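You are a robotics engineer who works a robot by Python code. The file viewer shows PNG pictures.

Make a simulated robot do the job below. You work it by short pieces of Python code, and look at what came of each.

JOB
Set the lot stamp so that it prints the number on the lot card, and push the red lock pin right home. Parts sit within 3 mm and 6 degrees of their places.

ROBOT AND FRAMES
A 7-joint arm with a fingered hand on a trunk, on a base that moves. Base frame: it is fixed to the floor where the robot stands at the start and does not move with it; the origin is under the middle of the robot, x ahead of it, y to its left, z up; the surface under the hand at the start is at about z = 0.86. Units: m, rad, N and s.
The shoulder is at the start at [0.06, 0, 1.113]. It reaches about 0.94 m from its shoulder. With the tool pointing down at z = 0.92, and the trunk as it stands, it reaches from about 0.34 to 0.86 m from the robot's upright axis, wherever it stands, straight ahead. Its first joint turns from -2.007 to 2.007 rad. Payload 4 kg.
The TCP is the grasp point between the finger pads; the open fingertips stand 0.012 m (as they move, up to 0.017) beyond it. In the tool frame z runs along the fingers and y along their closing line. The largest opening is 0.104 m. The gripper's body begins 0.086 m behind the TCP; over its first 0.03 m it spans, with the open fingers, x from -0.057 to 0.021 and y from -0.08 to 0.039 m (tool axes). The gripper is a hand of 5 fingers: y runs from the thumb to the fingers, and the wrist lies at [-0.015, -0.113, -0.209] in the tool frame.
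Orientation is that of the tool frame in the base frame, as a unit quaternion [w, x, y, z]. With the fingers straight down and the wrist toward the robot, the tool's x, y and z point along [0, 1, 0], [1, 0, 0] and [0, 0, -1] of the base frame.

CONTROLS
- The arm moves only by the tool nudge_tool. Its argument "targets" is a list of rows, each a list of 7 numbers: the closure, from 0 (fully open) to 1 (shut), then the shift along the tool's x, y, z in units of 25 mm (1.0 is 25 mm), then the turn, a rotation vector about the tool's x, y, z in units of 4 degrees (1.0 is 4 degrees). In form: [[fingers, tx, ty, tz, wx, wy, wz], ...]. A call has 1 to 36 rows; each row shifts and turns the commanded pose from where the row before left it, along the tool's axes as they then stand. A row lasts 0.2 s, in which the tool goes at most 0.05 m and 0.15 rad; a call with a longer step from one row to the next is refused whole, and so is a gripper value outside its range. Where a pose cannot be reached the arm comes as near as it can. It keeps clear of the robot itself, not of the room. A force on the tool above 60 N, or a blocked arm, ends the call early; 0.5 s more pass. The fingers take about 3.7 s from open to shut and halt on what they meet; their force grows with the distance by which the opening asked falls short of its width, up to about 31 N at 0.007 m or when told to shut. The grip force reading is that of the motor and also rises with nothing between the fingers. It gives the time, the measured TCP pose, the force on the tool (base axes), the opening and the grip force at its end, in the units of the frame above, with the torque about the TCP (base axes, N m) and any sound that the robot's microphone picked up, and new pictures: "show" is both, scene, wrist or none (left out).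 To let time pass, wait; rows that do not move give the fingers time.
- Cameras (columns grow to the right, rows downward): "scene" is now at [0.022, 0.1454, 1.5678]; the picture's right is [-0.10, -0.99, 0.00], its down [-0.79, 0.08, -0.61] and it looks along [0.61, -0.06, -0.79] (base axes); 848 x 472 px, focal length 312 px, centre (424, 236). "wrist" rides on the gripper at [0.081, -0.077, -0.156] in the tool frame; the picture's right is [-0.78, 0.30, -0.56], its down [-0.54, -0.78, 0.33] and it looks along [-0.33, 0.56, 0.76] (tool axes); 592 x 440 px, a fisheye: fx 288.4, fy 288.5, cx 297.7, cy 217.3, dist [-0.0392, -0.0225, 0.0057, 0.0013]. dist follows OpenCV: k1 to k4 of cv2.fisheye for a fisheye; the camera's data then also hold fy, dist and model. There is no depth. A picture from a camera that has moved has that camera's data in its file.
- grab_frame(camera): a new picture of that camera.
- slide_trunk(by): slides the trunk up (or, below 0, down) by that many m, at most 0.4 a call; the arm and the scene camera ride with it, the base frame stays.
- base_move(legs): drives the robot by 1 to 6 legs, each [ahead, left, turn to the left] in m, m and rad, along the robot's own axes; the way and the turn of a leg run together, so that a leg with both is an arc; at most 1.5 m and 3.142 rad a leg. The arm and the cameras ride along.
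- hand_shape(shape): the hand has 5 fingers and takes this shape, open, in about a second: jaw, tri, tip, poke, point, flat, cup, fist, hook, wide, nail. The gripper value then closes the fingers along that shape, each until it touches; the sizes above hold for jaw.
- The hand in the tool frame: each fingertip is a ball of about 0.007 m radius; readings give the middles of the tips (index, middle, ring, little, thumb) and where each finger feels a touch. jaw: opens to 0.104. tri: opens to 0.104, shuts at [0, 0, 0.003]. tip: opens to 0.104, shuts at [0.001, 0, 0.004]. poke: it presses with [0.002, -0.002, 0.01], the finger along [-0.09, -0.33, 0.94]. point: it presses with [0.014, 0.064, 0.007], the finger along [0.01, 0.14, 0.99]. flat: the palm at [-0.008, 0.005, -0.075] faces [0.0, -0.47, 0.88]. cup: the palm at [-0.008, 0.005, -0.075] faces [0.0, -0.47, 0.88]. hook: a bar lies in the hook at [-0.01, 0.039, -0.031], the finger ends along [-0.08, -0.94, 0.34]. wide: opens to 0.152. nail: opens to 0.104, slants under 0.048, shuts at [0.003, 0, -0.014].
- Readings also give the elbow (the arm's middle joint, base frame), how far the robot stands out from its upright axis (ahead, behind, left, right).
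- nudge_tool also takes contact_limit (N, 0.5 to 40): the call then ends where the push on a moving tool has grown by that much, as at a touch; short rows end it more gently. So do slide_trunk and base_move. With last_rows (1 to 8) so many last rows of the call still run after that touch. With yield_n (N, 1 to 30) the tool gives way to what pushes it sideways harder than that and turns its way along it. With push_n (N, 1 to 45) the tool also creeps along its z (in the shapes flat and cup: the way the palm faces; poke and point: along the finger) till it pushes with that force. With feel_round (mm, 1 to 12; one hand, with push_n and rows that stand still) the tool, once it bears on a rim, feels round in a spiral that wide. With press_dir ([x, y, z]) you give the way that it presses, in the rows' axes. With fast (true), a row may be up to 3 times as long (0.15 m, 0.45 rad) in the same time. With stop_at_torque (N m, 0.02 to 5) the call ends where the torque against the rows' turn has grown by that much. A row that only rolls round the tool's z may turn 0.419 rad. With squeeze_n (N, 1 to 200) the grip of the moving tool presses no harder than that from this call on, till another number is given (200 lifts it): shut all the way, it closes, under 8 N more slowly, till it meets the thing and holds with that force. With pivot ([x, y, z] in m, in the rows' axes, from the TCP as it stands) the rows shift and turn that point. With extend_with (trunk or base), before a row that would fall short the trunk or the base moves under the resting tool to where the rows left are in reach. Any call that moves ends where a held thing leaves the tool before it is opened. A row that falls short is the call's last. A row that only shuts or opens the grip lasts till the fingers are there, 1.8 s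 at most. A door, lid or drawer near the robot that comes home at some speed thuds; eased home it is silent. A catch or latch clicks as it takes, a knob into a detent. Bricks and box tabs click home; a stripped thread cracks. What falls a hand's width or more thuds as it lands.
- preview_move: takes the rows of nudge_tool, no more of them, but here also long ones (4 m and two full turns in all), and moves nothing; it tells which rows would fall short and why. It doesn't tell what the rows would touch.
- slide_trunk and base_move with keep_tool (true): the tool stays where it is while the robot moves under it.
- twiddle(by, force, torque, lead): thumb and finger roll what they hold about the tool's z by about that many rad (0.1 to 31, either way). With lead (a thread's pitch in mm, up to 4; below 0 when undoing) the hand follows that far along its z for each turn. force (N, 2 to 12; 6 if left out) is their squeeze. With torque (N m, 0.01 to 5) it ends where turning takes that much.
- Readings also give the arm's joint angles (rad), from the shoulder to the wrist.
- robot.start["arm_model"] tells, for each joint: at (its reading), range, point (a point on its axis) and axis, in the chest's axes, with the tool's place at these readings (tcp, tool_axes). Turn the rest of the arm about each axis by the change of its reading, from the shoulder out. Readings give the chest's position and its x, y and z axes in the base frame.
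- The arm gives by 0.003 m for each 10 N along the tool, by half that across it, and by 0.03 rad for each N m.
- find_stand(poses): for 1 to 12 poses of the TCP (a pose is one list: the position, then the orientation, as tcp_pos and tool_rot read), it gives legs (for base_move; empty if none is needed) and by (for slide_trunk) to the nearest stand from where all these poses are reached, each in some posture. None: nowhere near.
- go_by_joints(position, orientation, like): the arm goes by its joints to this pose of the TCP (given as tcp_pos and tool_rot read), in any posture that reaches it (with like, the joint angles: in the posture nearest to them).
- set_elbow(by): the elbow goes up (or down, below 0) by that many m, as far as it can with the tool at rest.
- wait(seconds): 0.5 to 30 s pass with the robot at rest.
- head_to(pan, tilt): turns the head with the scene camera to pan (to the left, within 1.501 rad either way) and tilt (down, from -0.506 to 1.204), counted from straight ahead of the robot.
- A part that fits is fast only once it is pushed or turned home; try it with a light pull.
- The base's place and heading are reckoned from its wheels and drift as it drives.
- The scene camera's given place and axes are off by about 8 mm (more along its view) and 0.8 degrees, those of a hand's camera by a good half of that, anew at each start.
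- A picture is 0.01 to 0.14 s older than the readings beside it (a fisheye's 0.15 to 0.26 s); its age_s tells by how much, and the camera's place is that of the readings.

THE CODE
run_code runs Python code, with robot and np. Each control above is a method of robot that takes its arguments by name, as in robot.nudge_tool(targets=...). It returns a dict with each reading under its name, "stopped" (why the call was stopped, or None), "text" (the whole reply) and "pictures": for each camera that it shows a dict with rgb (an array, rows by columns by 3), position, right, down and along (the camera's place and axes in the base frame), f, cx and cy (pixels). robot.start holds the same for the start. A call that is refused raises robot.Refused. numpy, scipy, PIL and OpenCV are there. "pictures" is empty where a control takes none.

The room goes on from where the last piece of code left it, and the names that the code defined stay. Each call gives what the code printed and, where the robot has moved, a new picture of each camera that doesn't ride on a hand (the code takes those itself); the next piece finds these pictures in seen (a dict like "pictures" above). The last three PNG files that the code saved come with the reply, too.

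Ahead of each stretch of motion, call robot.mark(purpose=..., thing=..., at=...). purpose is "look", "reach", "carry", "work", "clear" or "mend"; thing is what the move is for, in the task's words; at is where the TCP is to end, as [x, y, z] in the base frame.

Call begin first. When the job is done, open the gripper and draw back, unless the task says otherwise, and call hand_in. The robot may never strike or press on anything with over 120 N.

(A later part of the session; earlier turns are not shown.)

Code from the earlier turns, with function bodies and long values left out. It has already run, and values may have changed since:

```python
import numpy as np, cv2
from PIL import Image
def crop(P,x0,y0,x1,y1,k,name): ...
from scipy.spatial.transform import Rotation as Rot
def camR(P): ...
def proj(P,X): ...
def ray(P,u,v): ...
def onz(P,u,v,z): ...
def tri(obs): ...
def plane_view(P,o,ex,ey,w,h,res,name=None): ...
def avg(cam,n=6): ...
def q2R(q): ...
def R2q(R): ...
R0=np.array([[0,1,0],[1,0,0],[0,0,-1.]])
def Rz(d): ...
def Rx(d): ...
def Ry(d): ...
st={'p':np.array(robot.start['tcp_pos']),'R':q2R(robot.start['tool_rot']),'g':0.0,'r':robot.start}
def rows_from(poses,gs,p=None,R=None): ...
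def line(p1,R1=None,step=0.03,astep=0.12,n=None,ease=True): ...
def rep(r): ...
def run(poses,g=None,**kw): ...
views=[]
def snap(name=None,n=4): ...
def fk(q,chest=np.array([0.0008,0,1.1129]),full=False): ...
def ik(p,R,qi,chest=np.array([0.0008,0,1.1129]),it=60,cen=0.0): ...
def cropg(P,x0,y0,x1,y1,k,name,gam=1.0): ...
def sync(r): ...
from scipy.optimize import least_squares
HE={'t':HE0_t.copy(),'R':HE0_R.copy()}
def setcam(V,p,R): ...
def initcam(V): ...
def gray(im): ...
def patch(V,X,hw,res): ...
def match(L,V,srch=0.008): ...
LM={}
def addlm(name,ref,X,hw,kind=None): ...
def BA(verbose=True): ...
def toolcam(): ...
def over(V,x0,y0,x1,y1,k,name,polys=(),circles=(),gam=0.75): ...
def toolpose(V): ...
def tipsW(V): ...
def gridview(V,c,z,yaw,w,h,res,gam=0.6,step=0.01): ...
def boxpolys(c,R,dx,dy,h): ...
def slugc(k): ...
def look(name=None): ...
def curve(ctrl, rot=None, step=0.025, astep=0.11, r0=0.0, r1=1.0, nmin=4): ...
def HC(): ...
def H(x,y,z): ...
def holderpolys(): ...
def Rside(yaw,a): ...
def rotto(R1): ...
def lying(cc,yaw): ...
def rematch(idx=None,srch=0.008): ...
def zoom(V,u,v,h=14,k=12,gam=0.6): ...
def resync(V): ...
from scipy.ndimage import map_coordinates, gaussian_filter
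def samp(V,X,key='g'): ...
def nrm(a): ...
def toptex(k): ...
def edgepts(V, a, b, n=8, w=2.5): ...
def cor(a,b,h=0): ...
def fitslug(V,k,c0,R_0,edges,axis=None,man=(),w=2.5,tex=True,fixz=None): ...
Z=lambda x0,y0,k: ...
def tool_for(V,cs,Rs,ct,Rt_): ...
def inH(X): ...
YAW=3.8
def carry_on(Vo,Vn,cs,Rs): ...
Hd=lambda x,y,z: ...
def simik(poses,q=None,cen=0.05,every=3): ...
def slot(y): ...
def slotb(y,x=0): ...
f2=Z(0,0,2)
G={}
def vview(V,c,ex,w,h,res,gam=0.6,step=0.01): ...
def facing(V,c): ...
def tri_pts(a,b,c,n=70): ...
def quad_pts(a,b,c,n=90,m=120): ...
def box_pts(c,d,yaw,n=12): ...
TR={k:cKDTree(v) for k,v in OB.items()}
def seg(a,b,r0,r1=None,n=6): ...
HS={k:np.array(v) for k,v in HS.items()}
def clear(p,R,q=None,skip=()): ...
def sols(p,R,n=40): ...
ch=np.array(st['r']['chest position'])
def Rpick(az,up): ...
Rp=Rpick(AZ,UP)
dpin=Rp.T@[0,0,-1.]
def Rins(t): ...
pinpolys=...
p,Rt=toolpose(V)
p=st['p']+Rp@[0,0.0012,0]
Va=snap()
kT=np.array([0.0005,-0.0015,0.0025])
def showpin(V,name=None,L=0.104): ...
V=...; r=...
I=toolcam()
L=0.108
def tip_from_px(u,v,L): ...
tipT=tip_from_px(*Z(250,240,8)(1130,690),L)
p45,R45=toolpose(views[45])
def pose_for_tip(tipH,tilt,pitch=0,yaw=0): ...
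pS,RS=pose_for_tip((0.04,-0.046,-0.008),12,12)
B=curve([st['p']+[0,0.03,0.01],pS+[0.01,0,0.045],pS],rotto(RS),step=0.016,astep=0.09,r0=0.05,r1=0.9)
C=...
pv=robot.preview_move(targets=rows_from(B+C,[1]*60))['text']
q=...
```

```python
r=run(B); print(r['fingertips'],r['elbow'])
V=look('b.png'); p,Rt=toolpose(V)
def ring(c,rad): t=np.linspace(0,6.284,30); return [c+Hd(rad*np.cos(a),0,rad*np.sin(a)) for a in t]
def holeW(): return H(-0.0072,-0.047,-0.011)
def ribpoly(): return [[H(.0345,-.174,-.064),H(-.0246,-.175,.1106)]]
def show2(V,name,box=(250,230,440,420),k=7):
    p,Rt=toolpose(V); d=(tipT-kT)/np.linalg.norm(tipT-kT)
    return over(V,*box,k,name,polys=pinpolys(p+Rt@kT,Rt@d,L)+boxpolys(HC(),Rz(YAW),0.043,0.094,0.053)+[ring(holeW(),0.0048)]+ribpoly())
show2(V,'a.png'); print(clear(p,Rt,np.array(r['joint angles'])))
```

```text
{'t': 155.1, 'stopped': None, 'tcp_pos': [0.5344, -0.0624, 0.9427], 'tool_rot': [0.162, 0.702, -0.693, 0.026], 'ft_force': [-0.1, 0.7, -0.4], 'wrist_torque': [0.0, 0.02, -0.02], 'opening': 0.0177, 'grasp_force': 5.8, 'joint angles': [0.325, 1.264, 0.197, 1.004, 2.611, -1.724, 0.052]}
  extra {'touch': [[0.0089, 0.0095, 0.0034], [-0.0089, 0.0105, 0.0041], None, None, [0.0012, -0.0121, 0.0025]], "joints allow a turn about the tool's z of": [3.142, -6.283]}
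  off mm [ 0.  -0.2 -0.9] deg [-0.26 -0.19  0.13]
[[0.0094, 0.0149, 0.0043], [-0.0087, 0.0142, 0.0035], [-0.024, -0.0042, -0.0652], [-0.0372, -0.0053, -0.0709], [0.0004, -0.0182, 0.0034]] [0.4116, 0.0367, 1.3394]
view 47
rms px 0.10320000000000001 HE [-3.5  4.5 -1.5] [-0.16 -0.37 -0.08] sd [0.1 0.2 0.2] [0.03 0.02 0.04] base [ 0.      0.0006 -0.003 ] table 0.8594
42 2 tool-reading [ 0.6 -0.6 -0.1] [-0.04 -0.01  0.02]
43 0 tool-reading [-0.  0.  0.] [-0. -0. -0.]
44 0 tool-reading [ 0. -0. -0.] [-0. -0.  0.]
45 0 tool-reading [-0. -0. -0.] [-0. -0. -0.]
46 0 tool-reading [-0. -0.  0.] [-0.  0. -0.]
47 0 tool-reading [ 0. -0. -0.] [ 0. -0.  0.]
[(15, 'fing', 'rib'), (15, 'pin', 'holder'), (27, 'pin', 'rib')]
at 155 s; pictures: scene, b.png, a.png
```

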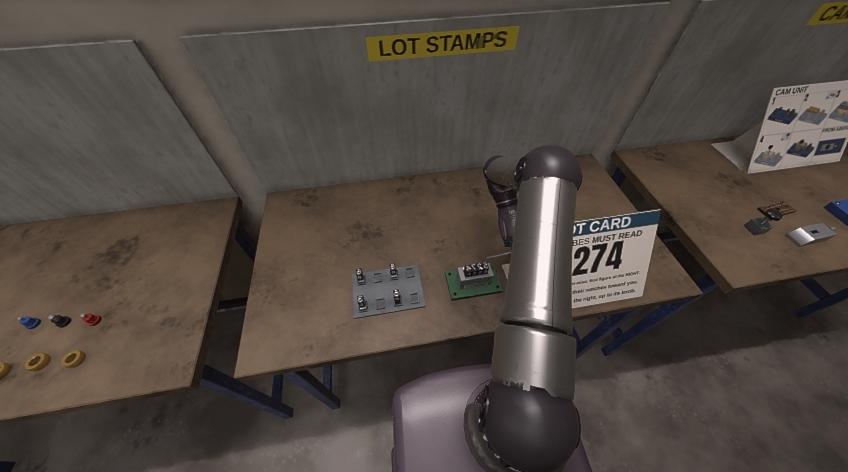

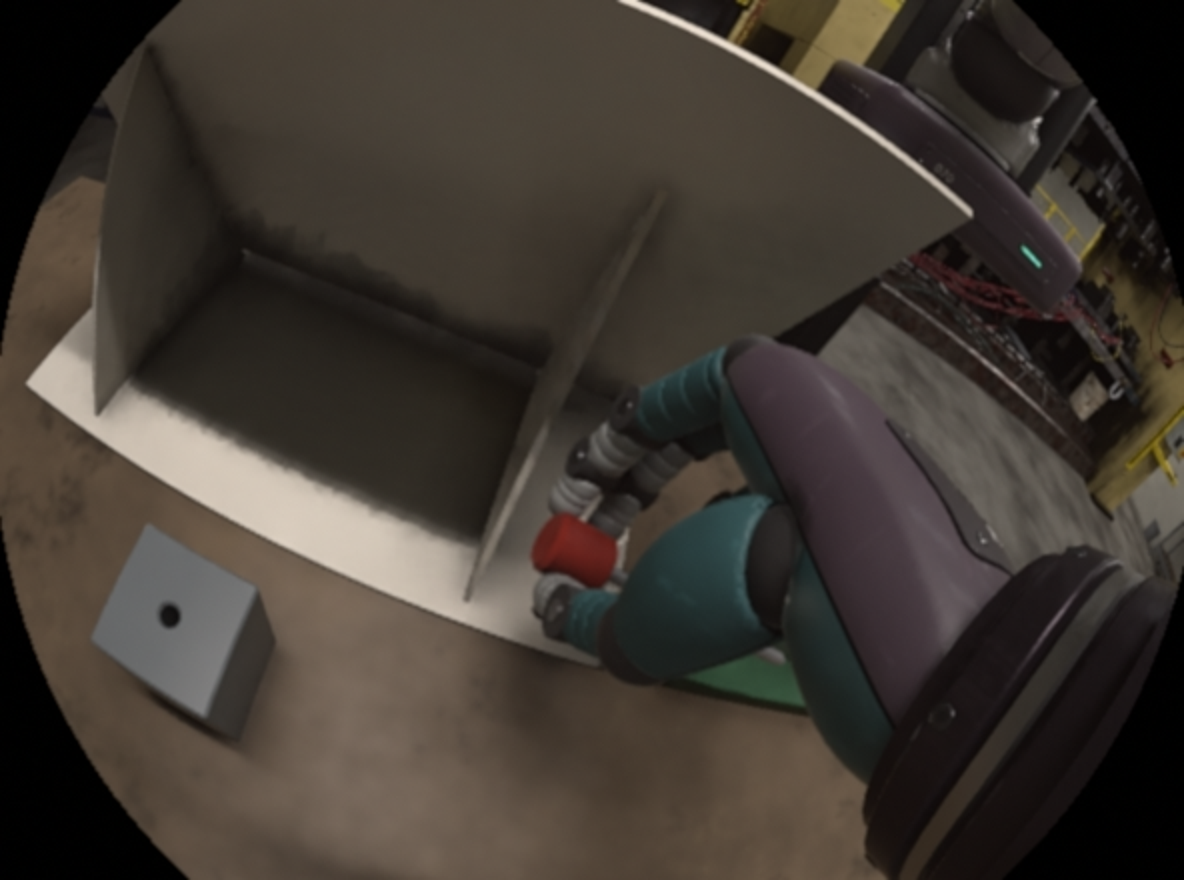

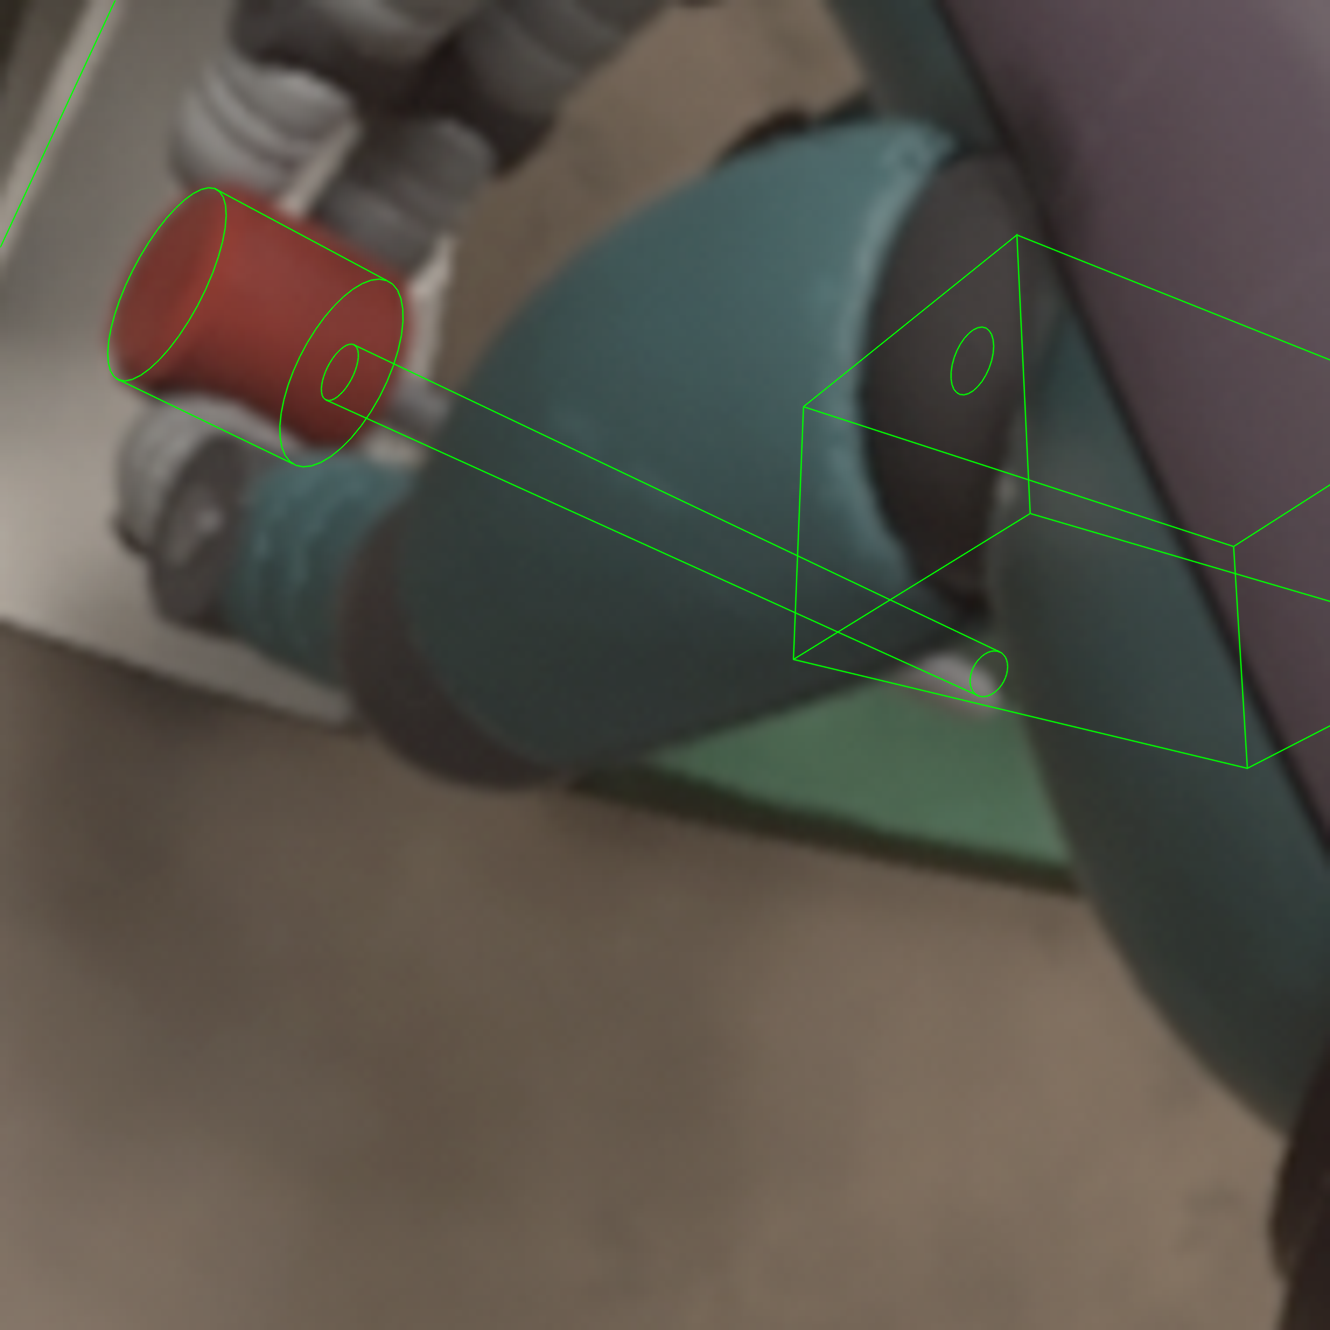

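```python
def pnp(P,XU,w=None,prior=(0.01,0.02)):
    p0,R_=P['position'].copy(),camR(P); X=np.array([a for a,b in XU]); U=np.array([b for a,b in XU]); Q=dict(P)
    def f(x):
        setcam(Q,p0+x[:3],Rot.from_rotvec(x[3:]).as_matrix()@R_); return np.r_[((proj(Q,X)-U)/0.3).ravel(),x[:3]/prior[0],x[3:]/prior[1]]
    s=least_squares(f,np.zeros(6),x_scale=0.001,loss='soft_l1'); setcam(P,p0+s.x[:3],Rot.from_rotvec(s.x[3:]).as_matrix()@R_)
    e=proj(P,X)-U; print('pnp',len(X),(s.x[:3]*1000).round(1),np.degrees(s.x[3:]).round(2),'rms',np.sqrt((e**2).mean()).round(2)); return e
SC=avg('scene',8); SC['raw']=(SC['position'].copy(),camR(SC))
pnp(SC,[(LM['trayBR']['X'],(417.5,264.5)),(LM['plateBL']['X'],(445,272)),(H(0,0,0.025),(477,266)),(LM['tFL']['X'],(355,317.5)),(LM['tFR']['X'],(425,307))])
def scenefit(SC,srchs=(0.012,0.005)):
    for srch in srchs:
        XU=[];nm=[]
        for k,L_ in LM.items():
            if L_['kind']=='man' or L_['last']<999 or len(L_['obs'])<3: continue
            m=match_s(L_,SC,srch)
            if m is not None: XU.append((L_['X'],m)); nm.append(k)
        e=pnp(SC,XU)
    print({k:a.round(1) for k,a in zip(nm,e) if k[0]!='t'})
def match_s(L_,V,srch):
    res=L_['hw']/25; T,_=patch(views[L_['ref']],L_['X0'],L_['hw'],res); T=gaussian_filter(T,0.001/res)
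    I_,uv=patch(V,L_['X'],L_['hw']+srch,res)
    c=cv2.matchTemplate(I_,T,cv2.TM_CCOEFF_NORMED); j,i=np.unravel_index(c.argmax(),c.shape)
    if c.max()<0.8 or min(i,j)<1 or max(i,j)>c.shape[0]-2: return None
    di=0.5*(c[j,i-1]-c[j,i+1])/(c[j,i-1]-2*c[j,i]+c[j,i+1]); dj=0.5*(c[j-1,i]-c[j+1,i])/(c[j-1,i]-2*c[j,i]+c[j+1,i]); m=(c.shape[0]-1)/2
    return proj(V,L_['X']+np.array([-(j+dj-m)*res,-(i+di-m)*res,0]))
scenefit(SC)
p,Rt=toolpose(V)
a=over(SC,455,235,520,295,11,None,polys=[[p+Rt@kT,p+Rt@tipT]]+boxpolys(HC(),Rz(YAW),0.043,0.094,0.053)); b=over(SC,455,235,520,295,11,None)
Image.fromarray(np.hstack([a,b])).save('a.png')
Image.fromarray(np.hstack([over(views[v],365,305,405,345,14,None,gam=0.6,polys=[[toolpose(views[v])[0]+toolpose(views[v])[1]@t for t in(kT,tipT)]]) for v in(45,46,47)])).save('b.png')
cand={'hole':G['hole'],'blockBL':G['blockBL'],'blockFL':G['blockFL'],'gusB':G['gusB'],'gusTop':G['gusTop'],'cardTL':G['cardTL']}
ims=[zoom(V,*proj(V,X)) for X in cand.values()]; print({k:proj(V,X).round(1) for k,X in cand.items()})
Image.fromarray(np.vstack([np.hstack(ims[:3]),np.hstack(ims[3:])])).save('c.png')
```

```text
pnp 5 [-6.3 -2.6 -2.1] [-0.02  0.38 -0.79] rms 0.59
pnp 55 [ 0.3 -6.8 -0.6] [0.17 0.12 0.31] rms 0.08
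pnp 55 [-0.1 -0.2 -0.2] [ 0.01 -0.01  0.  ] rms 0.08
{'s6': array([ 0. , -0.1]), 's8': array([-0.2, -0.1]), 's3': array([ 0.2, -0.1]), 'hFL': array([ 0.1, -0. ]), 'hFR': array([0.1, 0.1]), 'hBL': array([0.1, 0. ]), 'cardB': array([ 0.1, -0.1])}
{'hole': array([ 83.3, 308.7]), 'blockBL': array([101.1, 359.6]), 'blockFL': array([126.4, 293.5]), 'gusB': array([232.6, 300.6]), 'gusTop': array([323.7,  91.9]), 'cardTL': array([483.6, 105.1])}
at 155 s; pictures: a.png, b.png, c.png
```

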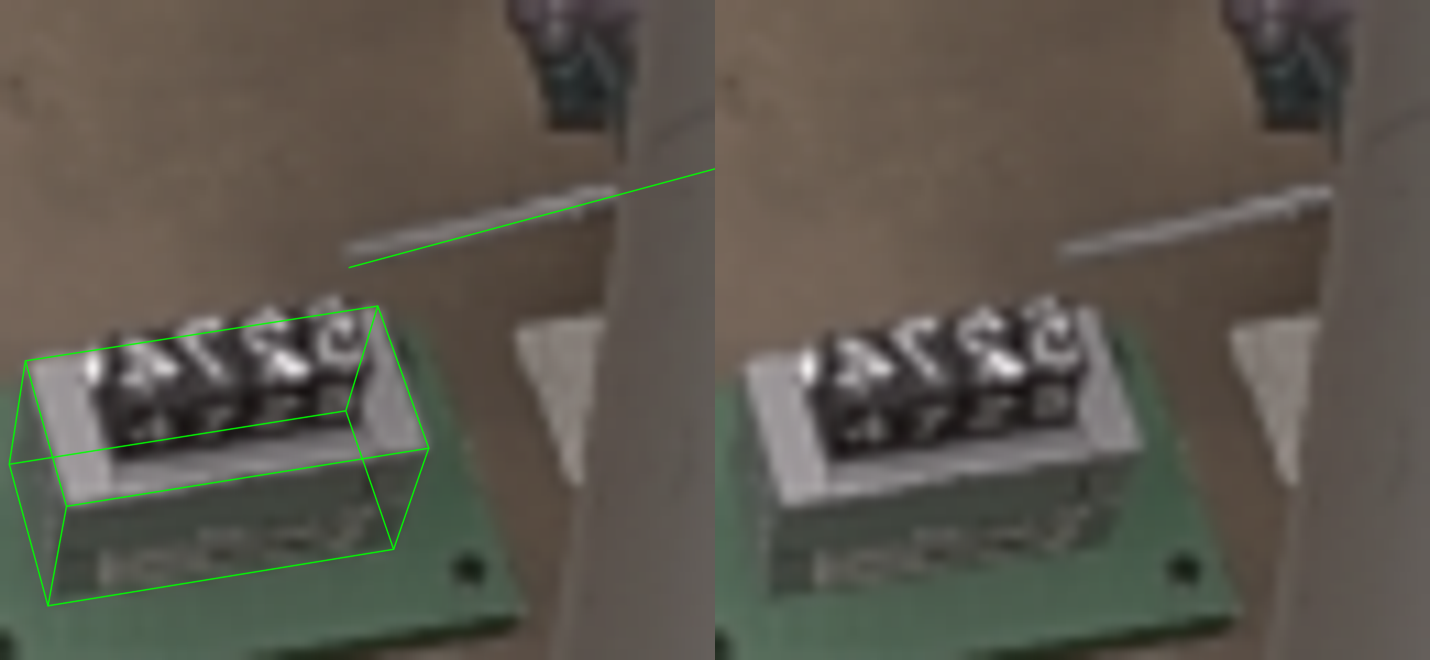

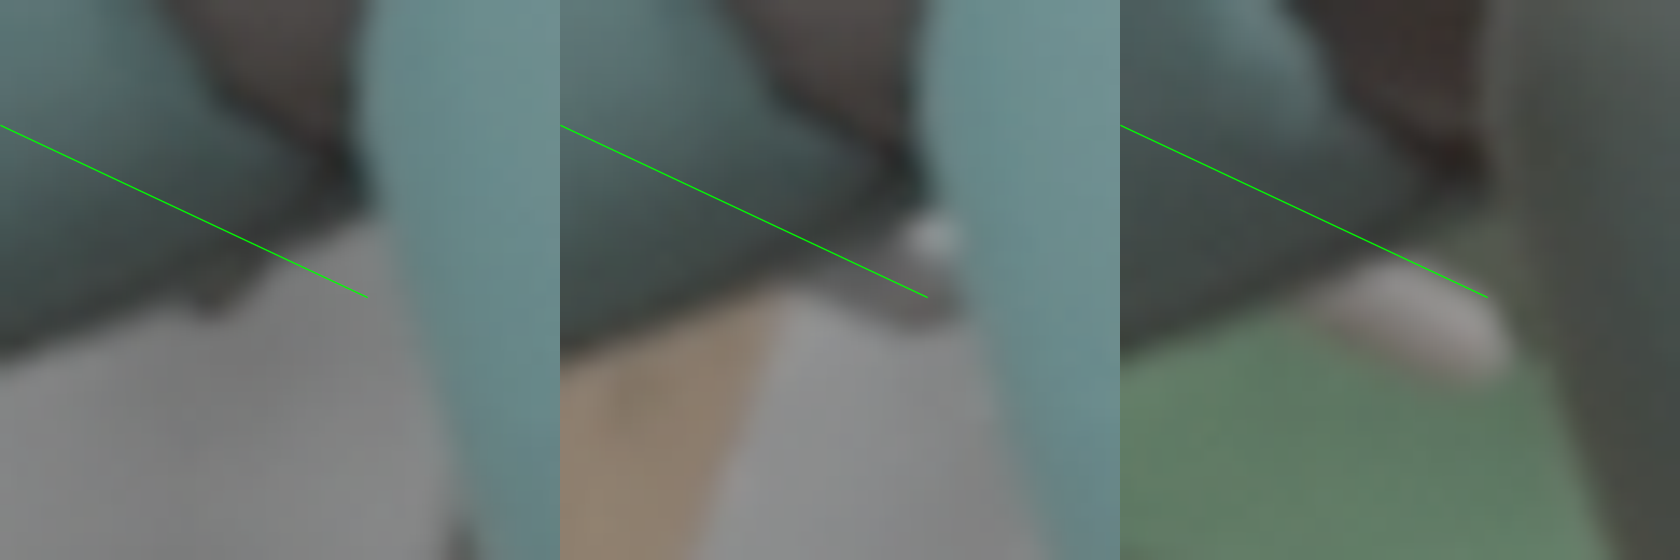

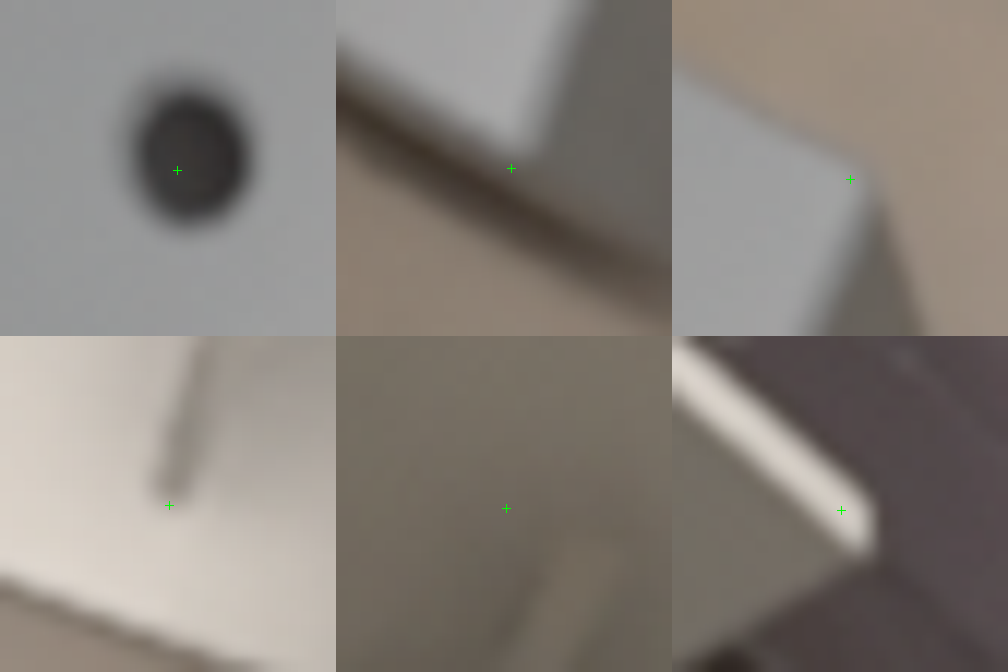

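```python
obs47={'hole':(83.3+1.0,308.7-1.1),'blockBL':(101.1+1.0,359.6-0.3),'blockFL':(126.4+1.6,293.5-0.8),'gusB':(232.6+0.3,300.6-0.2),'cardTL':(483.6+1.9,105.1+1.0)}
print(pnp(V,[(G[k],uv) for k,uv in obs47.items()],prior=(0.0006,0.0015)).round(1))
def fit_tip(V,uvw,SC,uvs):
    X,e=tri([(V,*uvw),(SC,*uvs)])
    # keep the wrist ray, take the depth from the scene view
    d=ray(V,*uvw); ts=np.linspace(0.22,0.29,1401); Pt=V['position']+ts[:,None]*d; er=np.linalg.norm(proj(SC,Pt)-uvs,axis=1); X=Pt[er.argmin()]
    p,Rt=toolpose(V); t=Rt.T@(X-p); print('tip',inH(X),'tool',(t*1000).round(1),'L',np.linalg.norm(t-kT).round(4),'res',(proj(SC,X)-uvs).round(2)); return t
uvw=Z(365,305,14)(388,364)
t1=fit_tip(V,uvw,SC,Z(455,235,11)(338,254))
p,Rt=toolpose(V)
for LL in(0.106,0.108,0.11):
    t=tip_from_px(*uvw,LL); print(LL,(t*1000).round(1),inH(p+Rt@t),((proj(SC,p+Rt@t)+.5-[455,235])*11).round(0))
# profile across and along the shaft in the scene picture
t=tip_from_px(*uvw,0.109); A_,B_=proj(SC,p+Rt@kT),proj(SC,p+Rt@t); d=(B_-A_)/np.linalg.norm(B_-A_); n=np.array([-d[1],d[0]])
im=SC['rgb'].astype(float)
def prof(P_): return np.stack([map_coordinates(im[...,c],[P_[...,1],P_[...,0]],order=3) for c in range(3)],-1)
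s=np.arange(-3,3.1,0.5)
for f0,f1 in((0.4,0.65),(0.7,0.93)):
    pr=prof(A_+np.linspace(f0,f1,30)[None,:,None]*(B_-A_)+s[:,None,None]*n).mean(1); print(n.round(2),pr.mean(1).round(0),(pr[:,0]-pr[:,2]).round(0))
pr=prof(B_+s[:,None]*d); print(pr.mean(1).round(0))
print('knob',inH(p+Rt@kT),'index',inH(p+Rt@V['tips'][0]))
for uv in((232.9,300.4),(331,95.5),(272,212)):
    d=ray(V,*uv); o=Rz(-YAW)@(V['position']-HC()); dd=Rz(-YAW)@d; nn=np.array([174.4,0,59.1]); tt=(nn@(np.array([.0345,0,-.064])-o))/(nn@dd); print('rib',((o+tt*dd)*1000).round(1))
```

```text
pnp 5 [ 0.4 -0.9 -0.3] [ 0.1  -0.05  0.17] rms 0.34
[[ 0.   0.4]
 [-0.  -0.2]
 [-0.4  0.2]
 [ 0.8 -0.1]
 [-0.2 -0.1]]
tip [ 44.  -45.4  -9.7] tool [-109.3   -1.4   -3.3] L 0.1099 res [0.24 0.17]
0.106 [-105.1   -3.    -6.7] [ 46.2 -48.7  -5.7] [353. 239.]
0.108 [-107.2   -2.2   -4.9] [ 45.  -47.   -7.7] [346. 248.]
0.11 [-109.4   -1.4   -3.2] [ 44.  -45.3  -9.8] [340. 256.]
[-0.22 -0.97] [45. 44. 45. 54. 71. 89. 95. 80. 60. 50. 50. 53. 53.] [18. 17. 15. 12.  9.  8.  7.  9. 12. 16. 19. 21. 22.]
[-0.22 -0.97] [51. 49. 49. 54. 71. 87. 89. 74. 58. 51. 51. 52. 53.] [19. 17. 15. 12.  9.  8.  8. 10. 13. 16. 18. 20. 21.]
[86. 88. 89. 88. 82. 73. 65. 57. 54. 54. 56. 56. 56.]
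knob [  40.4 -152.8   13.3] index [  23.8 -160.6   17. ]
rib [  34.6 -174.9  -64.3]
rib [ -24.5 -174.8  110.1]
rib [   3.7 -175.9   26.8]
at 155 s; pictures: none, as the robot has not moved
```

```python
L=0.1092; tipT=tip_from_px(*uvw,L); resync(V)
V47=V; Gw={k:X for k,X in G.items() if k in obs47}
pa,Ra=pose_for_tip((0.028,-0.0492,-0.011),14,11.5); pb,Rb=pose_for_tip((-0.0072,-0.0492,-0.011),20,11)
ps=line(pa,Ra,n=4); save=dict(st); st['p'],st['R']=pa,Ra; ps+=line(pb,Rb,n=9); st.update(save)
print([clear(a,b)[:2] for a,b in ps[3::3]])
pv=robot.preview_move(targets=rows_from(ps+[pose_for_tip((-0.0072,-0.041,-0.011),20,0),pose_for_tip((-0.0072,0.02,-0.011),20,0)],[1]*60))['text']; print(pv)
if pv.startswith('every'):
    r=run(ps+[ps[-1]]*2,contact_limit=2.5); print(r['elbow'])
    V=snap('b.png'); initcam(V); show2(V,'a.png')
    S2=avg('scene',8); setcam(S2,SC['position']+S2['position']-SC['raw'][0],camR(SC)); scenefit(S2,(0.006,))
    p,Rt=toolpose(V)
    a=over(S2,455,235,520,295,11,None,polys=[[p+Rt@kT,p+Rt@tipT]]+boxpolys(HC(),Rz(YAW),0.043,0.094,0.053)+[ring(holeW(),0.0048)]); b=over(S2,455,235,520,295,11,None)
    Image.fromarray(np.hstack([a,b])).save('c.png')
```

```text
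[[(4, 'pin', 'holder'), (5, 'fing', 'rib')], [(3, 'pin', 'holder'), (5, 'fing', 'rib')], [(3, 'pin', 'holder'), (5, 'fing', 'rib')], [(3, 'pin', 'holder'), (5, 'fing', 'rib')]]
every row is in reach
fingertips at the last pose, as now bent (base frame): [[0.469, -0.012, 0.921], [0.468, 0.006, 0.92], [0.507, 0.029, 0.978], [0.509, 0.041, 0.982], [0.499, -0.002, 0.911]]
{'t': 158.3, 'stopped': None, 'tcp_pos': [0.4874, -0.0678, 0.9401], 'tool_rot': [0.209, 0.706, -0.676, -0.031], 'ft_force': [-0.7, 0.5, 0.6], 'wrist_torque': [0.0, 0.02, -0.01], 'opening': 0.0176, 'grasp_force': 6.1, 'joint angles': [0.346, 1.271, 0.182, 1.089, 2.59, -1.778, 0.026]}
  extra {'mean force': [0.06, 0.1, -0.63], 'touch': [[0.0085, 0.0101, 0.0038], [-0.0089, 0.01, 0.0043], None, None, [0.0004, -0.0122, 0.0034]], "joints allow a turn about the tool's z of": [3.142, -2.967]}
  off mm [-0.6  2.3  1. ] deg [ 0.3   0.05 -0.11]
[0.4111, 0.03, 1.3348]
view 48
pnp 55 [-0.2  0.4 -0.4] [-0.02 -0.03 -0.  ] rms 0.07
{'s6': array([ 0. , -0.1]), 's8': array([-0.2, -0.1]), 'hFL': array([ 0.1, -0. ]), 'hFR': array([0.1, 0.1]), 'hBL': array([0.1, 0. ]), 'cardB': array([ 0.1, -0. ])}
at 158 s; pictures: scene, b.png, a.png, c.png
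```

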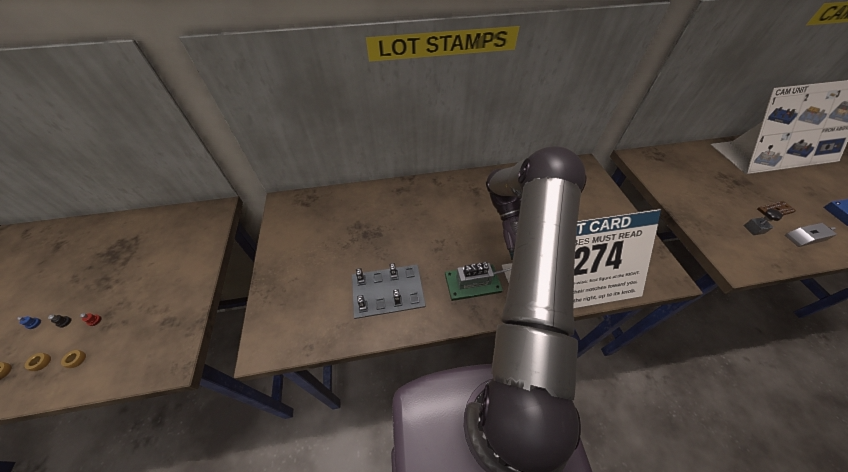

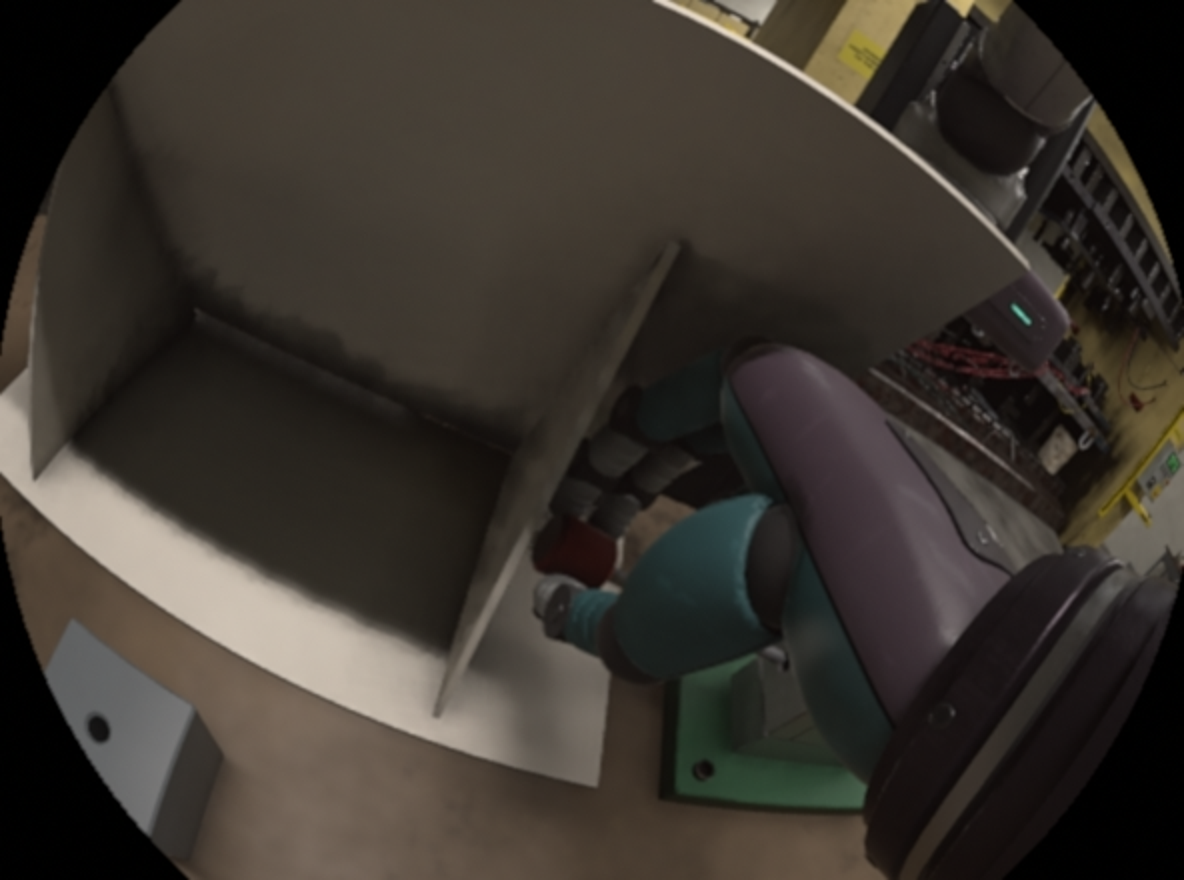

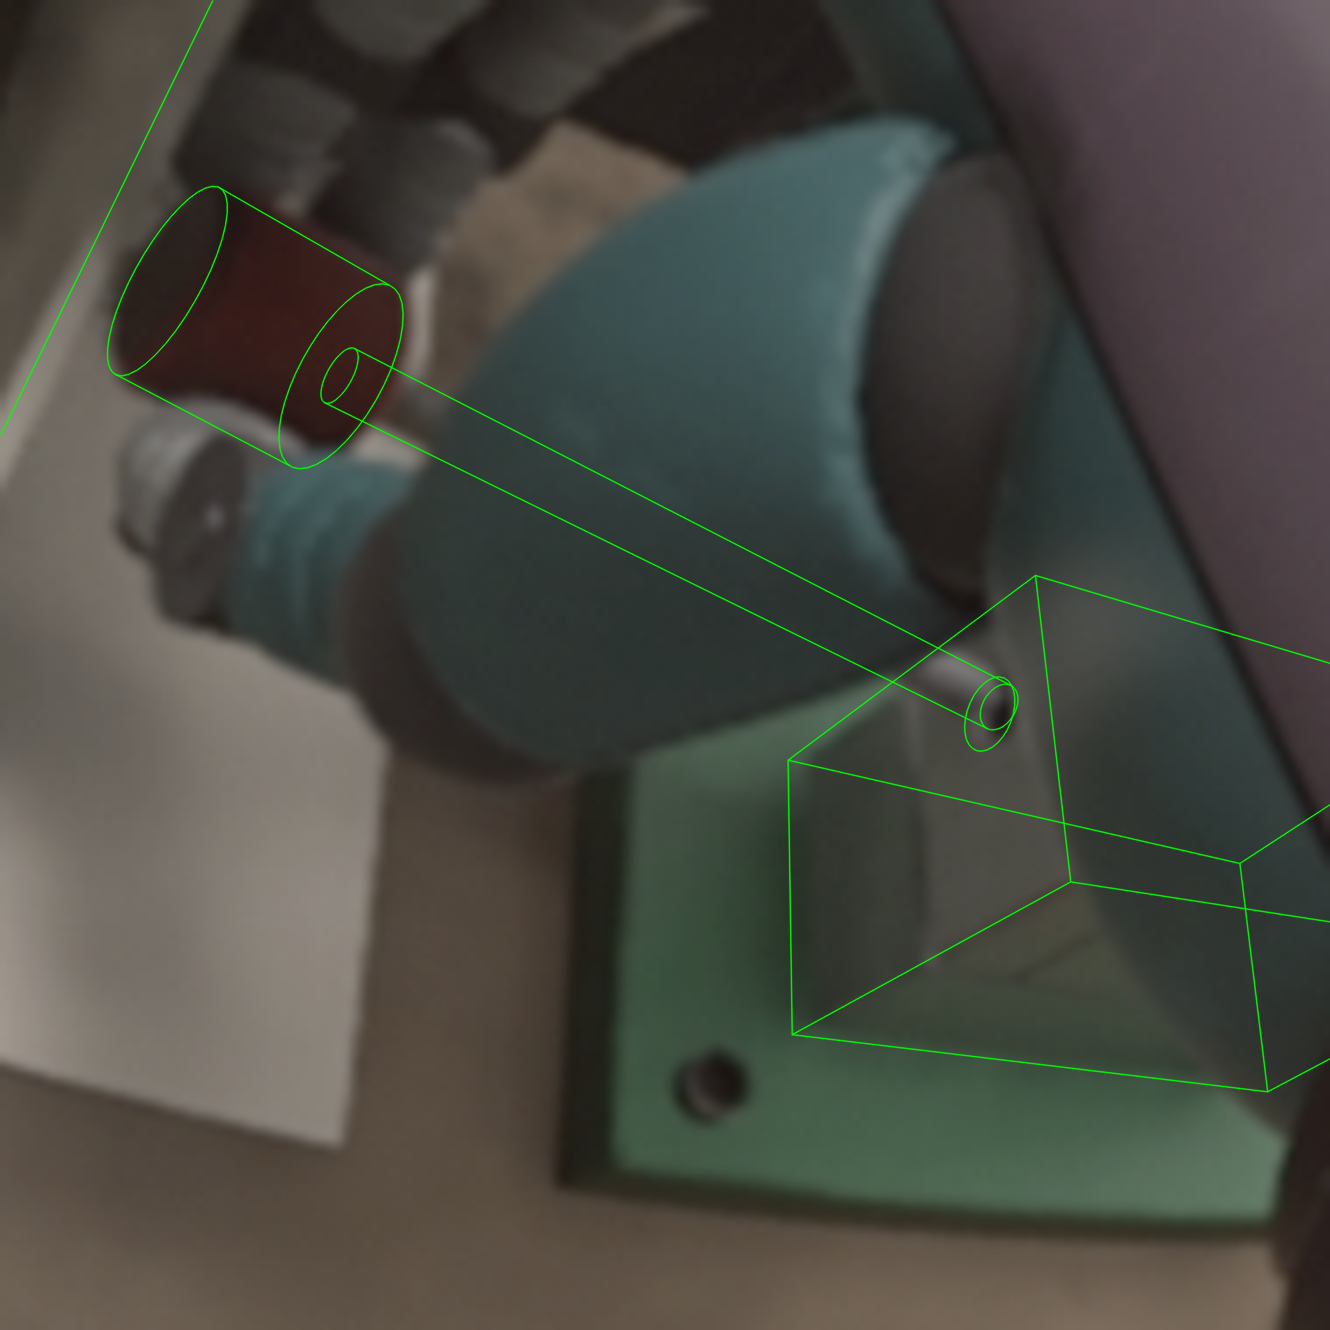

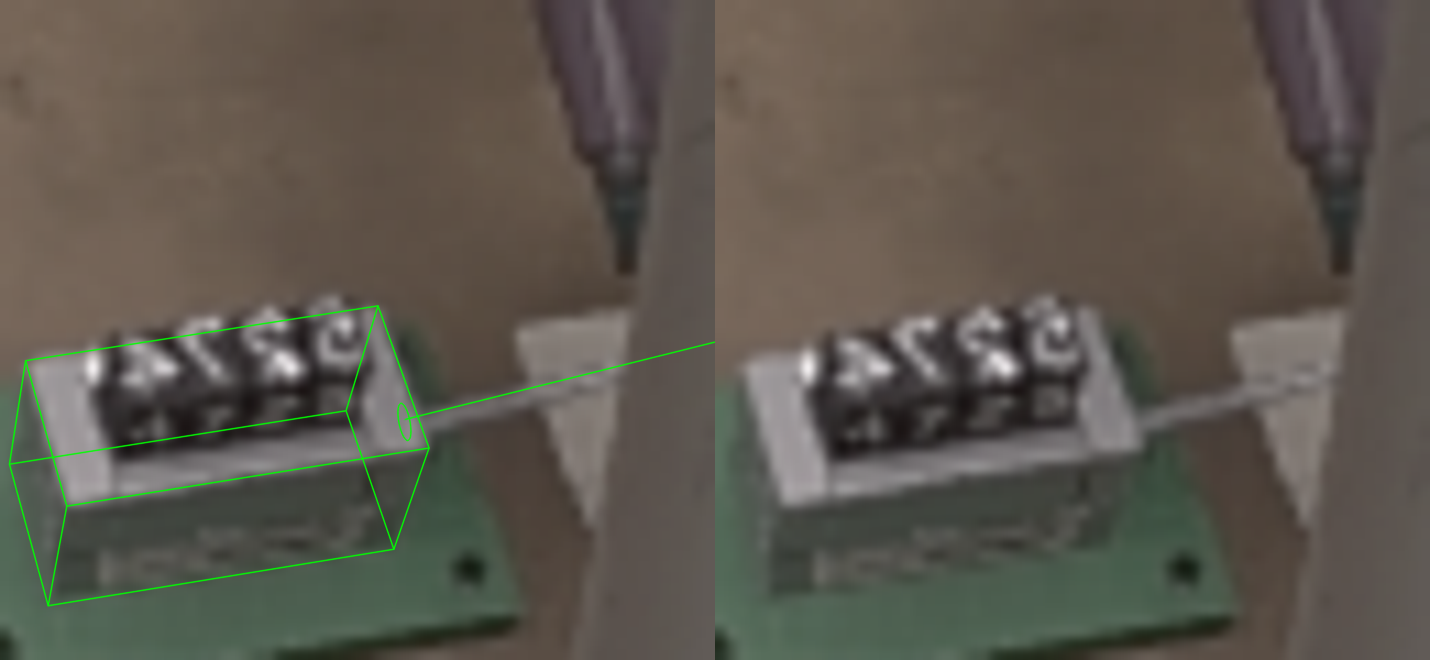

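```python
z7=Z(250,230,7)
hBR=LM['hFR']['X']+LM['hBL']['X']-LM['hFL']['X']
XU=[(G['hole'],f2(99,729)),(LM['cardBk']['X'],z7(342,1148)),(hBR,z7(711,1085)),(H(.0346,-.1749,-.0643),f2(437,717)),(G['blockFL'],f2(193,708))]
print(pnp(V,XU,prior=(0.0007,0.0015)).round(1))
p,Rt=toolpose(V); print('tip',inH(p+Rt@tipT),'index',inH(p+Rt@V['tips'][0]))
a=over(V,370,310,410,350,18,None,gam=0.6); b=over(V,370,310,410,350,18,None,gam=0.6,polys=[[p+Rt@kT,p+Rt@tipT],ring(holeW(),0.0048)])
Image.fromarray(np.hstack([a,b])).save('a.png')
A_,B_=proj(S2,p+Rt@kT),proj(S2,p+Rt@tipT); d=(B_-A_)/np.linalg.norm(B_-A_); n=np.array([-d[1],d[0]]); im=S2['rgb'].astype(float)
pr=prof(A_+np.linspace(0.78,0.9,30)[None,:,None]*(B_-A_)+s[:,None,None]*n).mean(1); print(n.round(2),pr.mean(1).round(0),(pr[:,0]-pr[:,2]).round(0))
```

```text
pnp 5 [ 0.7 -1.2 -0.1] [-0.03 -0.03  0.05] rms 1.0
[[-0.   0.9]
 [-1.4  0.1]
 [ 2.4 -0.2]
 [-0.3  0.1]
 [ 0.1 -1.2]]
tip [ -6.8 -48.2  -9.6] index [ -22.7 -163.5   16.7]
[-0.24 -0.97] [40. 40. 48. 65. 79. 78. 64. 49. 42. 43. 45. 46. 47.] [11.  9.  8.  6.  6.  7.  8. 10. 13. 15. 16. 17. 18.]
at 158 s; pictures: a.png
```

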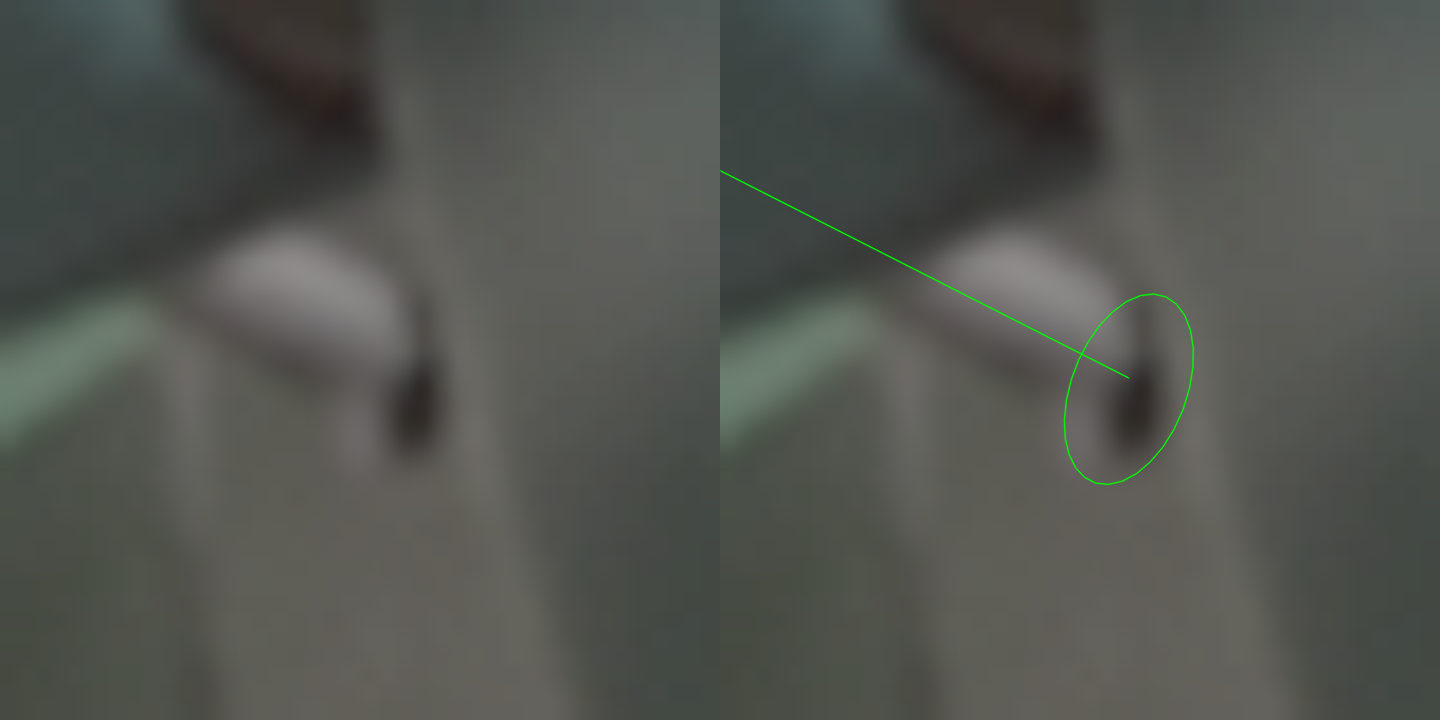

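```python
robot.mark(purpose='work',thing='red lock pin',at=list(map(float,H(-0.0072,-0.085,-0.009))))
resync(V)
ps=[pose_for_tip((-0.0061,y,z),20,pt) for y,z,pt in((-0.0475,-0.0105,11),(-0.046,-0.0108,10.5),(-0.0445,-0.0108,9),(-0.043,-0.0108,7),(-0.0415,-0.0108,5),(-0.040,-0.0108,3),(-0.0385,-0.0108,1),(-0.037,-0.0108,-0.3))]
r=run(ps+[ps[-1]]*3,contact_limit=3); print(r['fingertips'])
V=snap(); initcam(V); show2(V,'a.png')
def sceneview(V,name='c.png'):
    S2=avg('scene',8); setcam(S2,SC['position']+S2['position']-SC['raw'][0],camR(SC)); scenefit(S2,(0.006,))
    p,Rt=toolpose(V)
    a=over(S2,455,235,520,295,11,None,polys=[[H(-.0072,-.15,-.0115),H(-.0072,-.047,-.0115)]]+boxpolys(HC(),Rz(YAW),0.043,0.094,0.053)); b=over(S2,455,235,520,295,11,None)
    Image.fromarray(np.hstack([a,b])).save(name); return S2
S2=sceneview(V); p,Rt=toolpose(V); print('tip',inH(p+Rt@tipT),'knob',inH(p+Rt@kT))
```

```text
{'t': 160.7, 'stopped': None, 'tcp_pos': [0.489, -0.0603, 0.9187], 'tool_rot': [0.146, 0.721, -0.67, -0.1], 'ft_force': [-0.6, -0.1, 0.1], 'wrist_torque': [0.0, 0.01, -0.01], 'opening': 0.0174, 'grasp_force': 5.9, 'joint angles': [0.401, 1.328, 0.237, 1.025, 2.62, -1.799, -0.115]}
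  extra {'mean force': [0.17, 0.09, -0.35], 'touch': [[0.0089, 0.0103, 0.0039], [-0.0083, 0.0096, 0.0043], None, None, [0.0003, -0.0117, 0.0029]], "joints allow a turn about the tool's z of": [3.316, -2.793]}
  off mm [0.6 0.1 0.7] deg [-0.14  0.14 -0.32]
[[0.0094, 0.0149, 0.0043], [-0.0079, 0.0144, 0.0044], [-0.024, -0.0042, -0.0652], [-0.0372, -0.0053, -0.0709], [0.0003, -0.0171, 0.0029]]
view 49
pnp 57 [-0.3  0.2 -0.8] [-0.   -0.04 -0.  ] rms 0.08
{'s6': array([ 0. , -0.1]), 's8': array([-0.2, -0.1]), 'hFL': array([ 0.1, -0. ]), 'hFR': array([0.2, 0. ]), 'hBL': array([0.1, 0. ]), 'cardB': array([ 0.1, -0. ])}
tip [ -4.9 -37.  -10.4] knob [  -5.5 -146.2  -10.7]
at 161 s; pictures: scene, a.png, c.png
```

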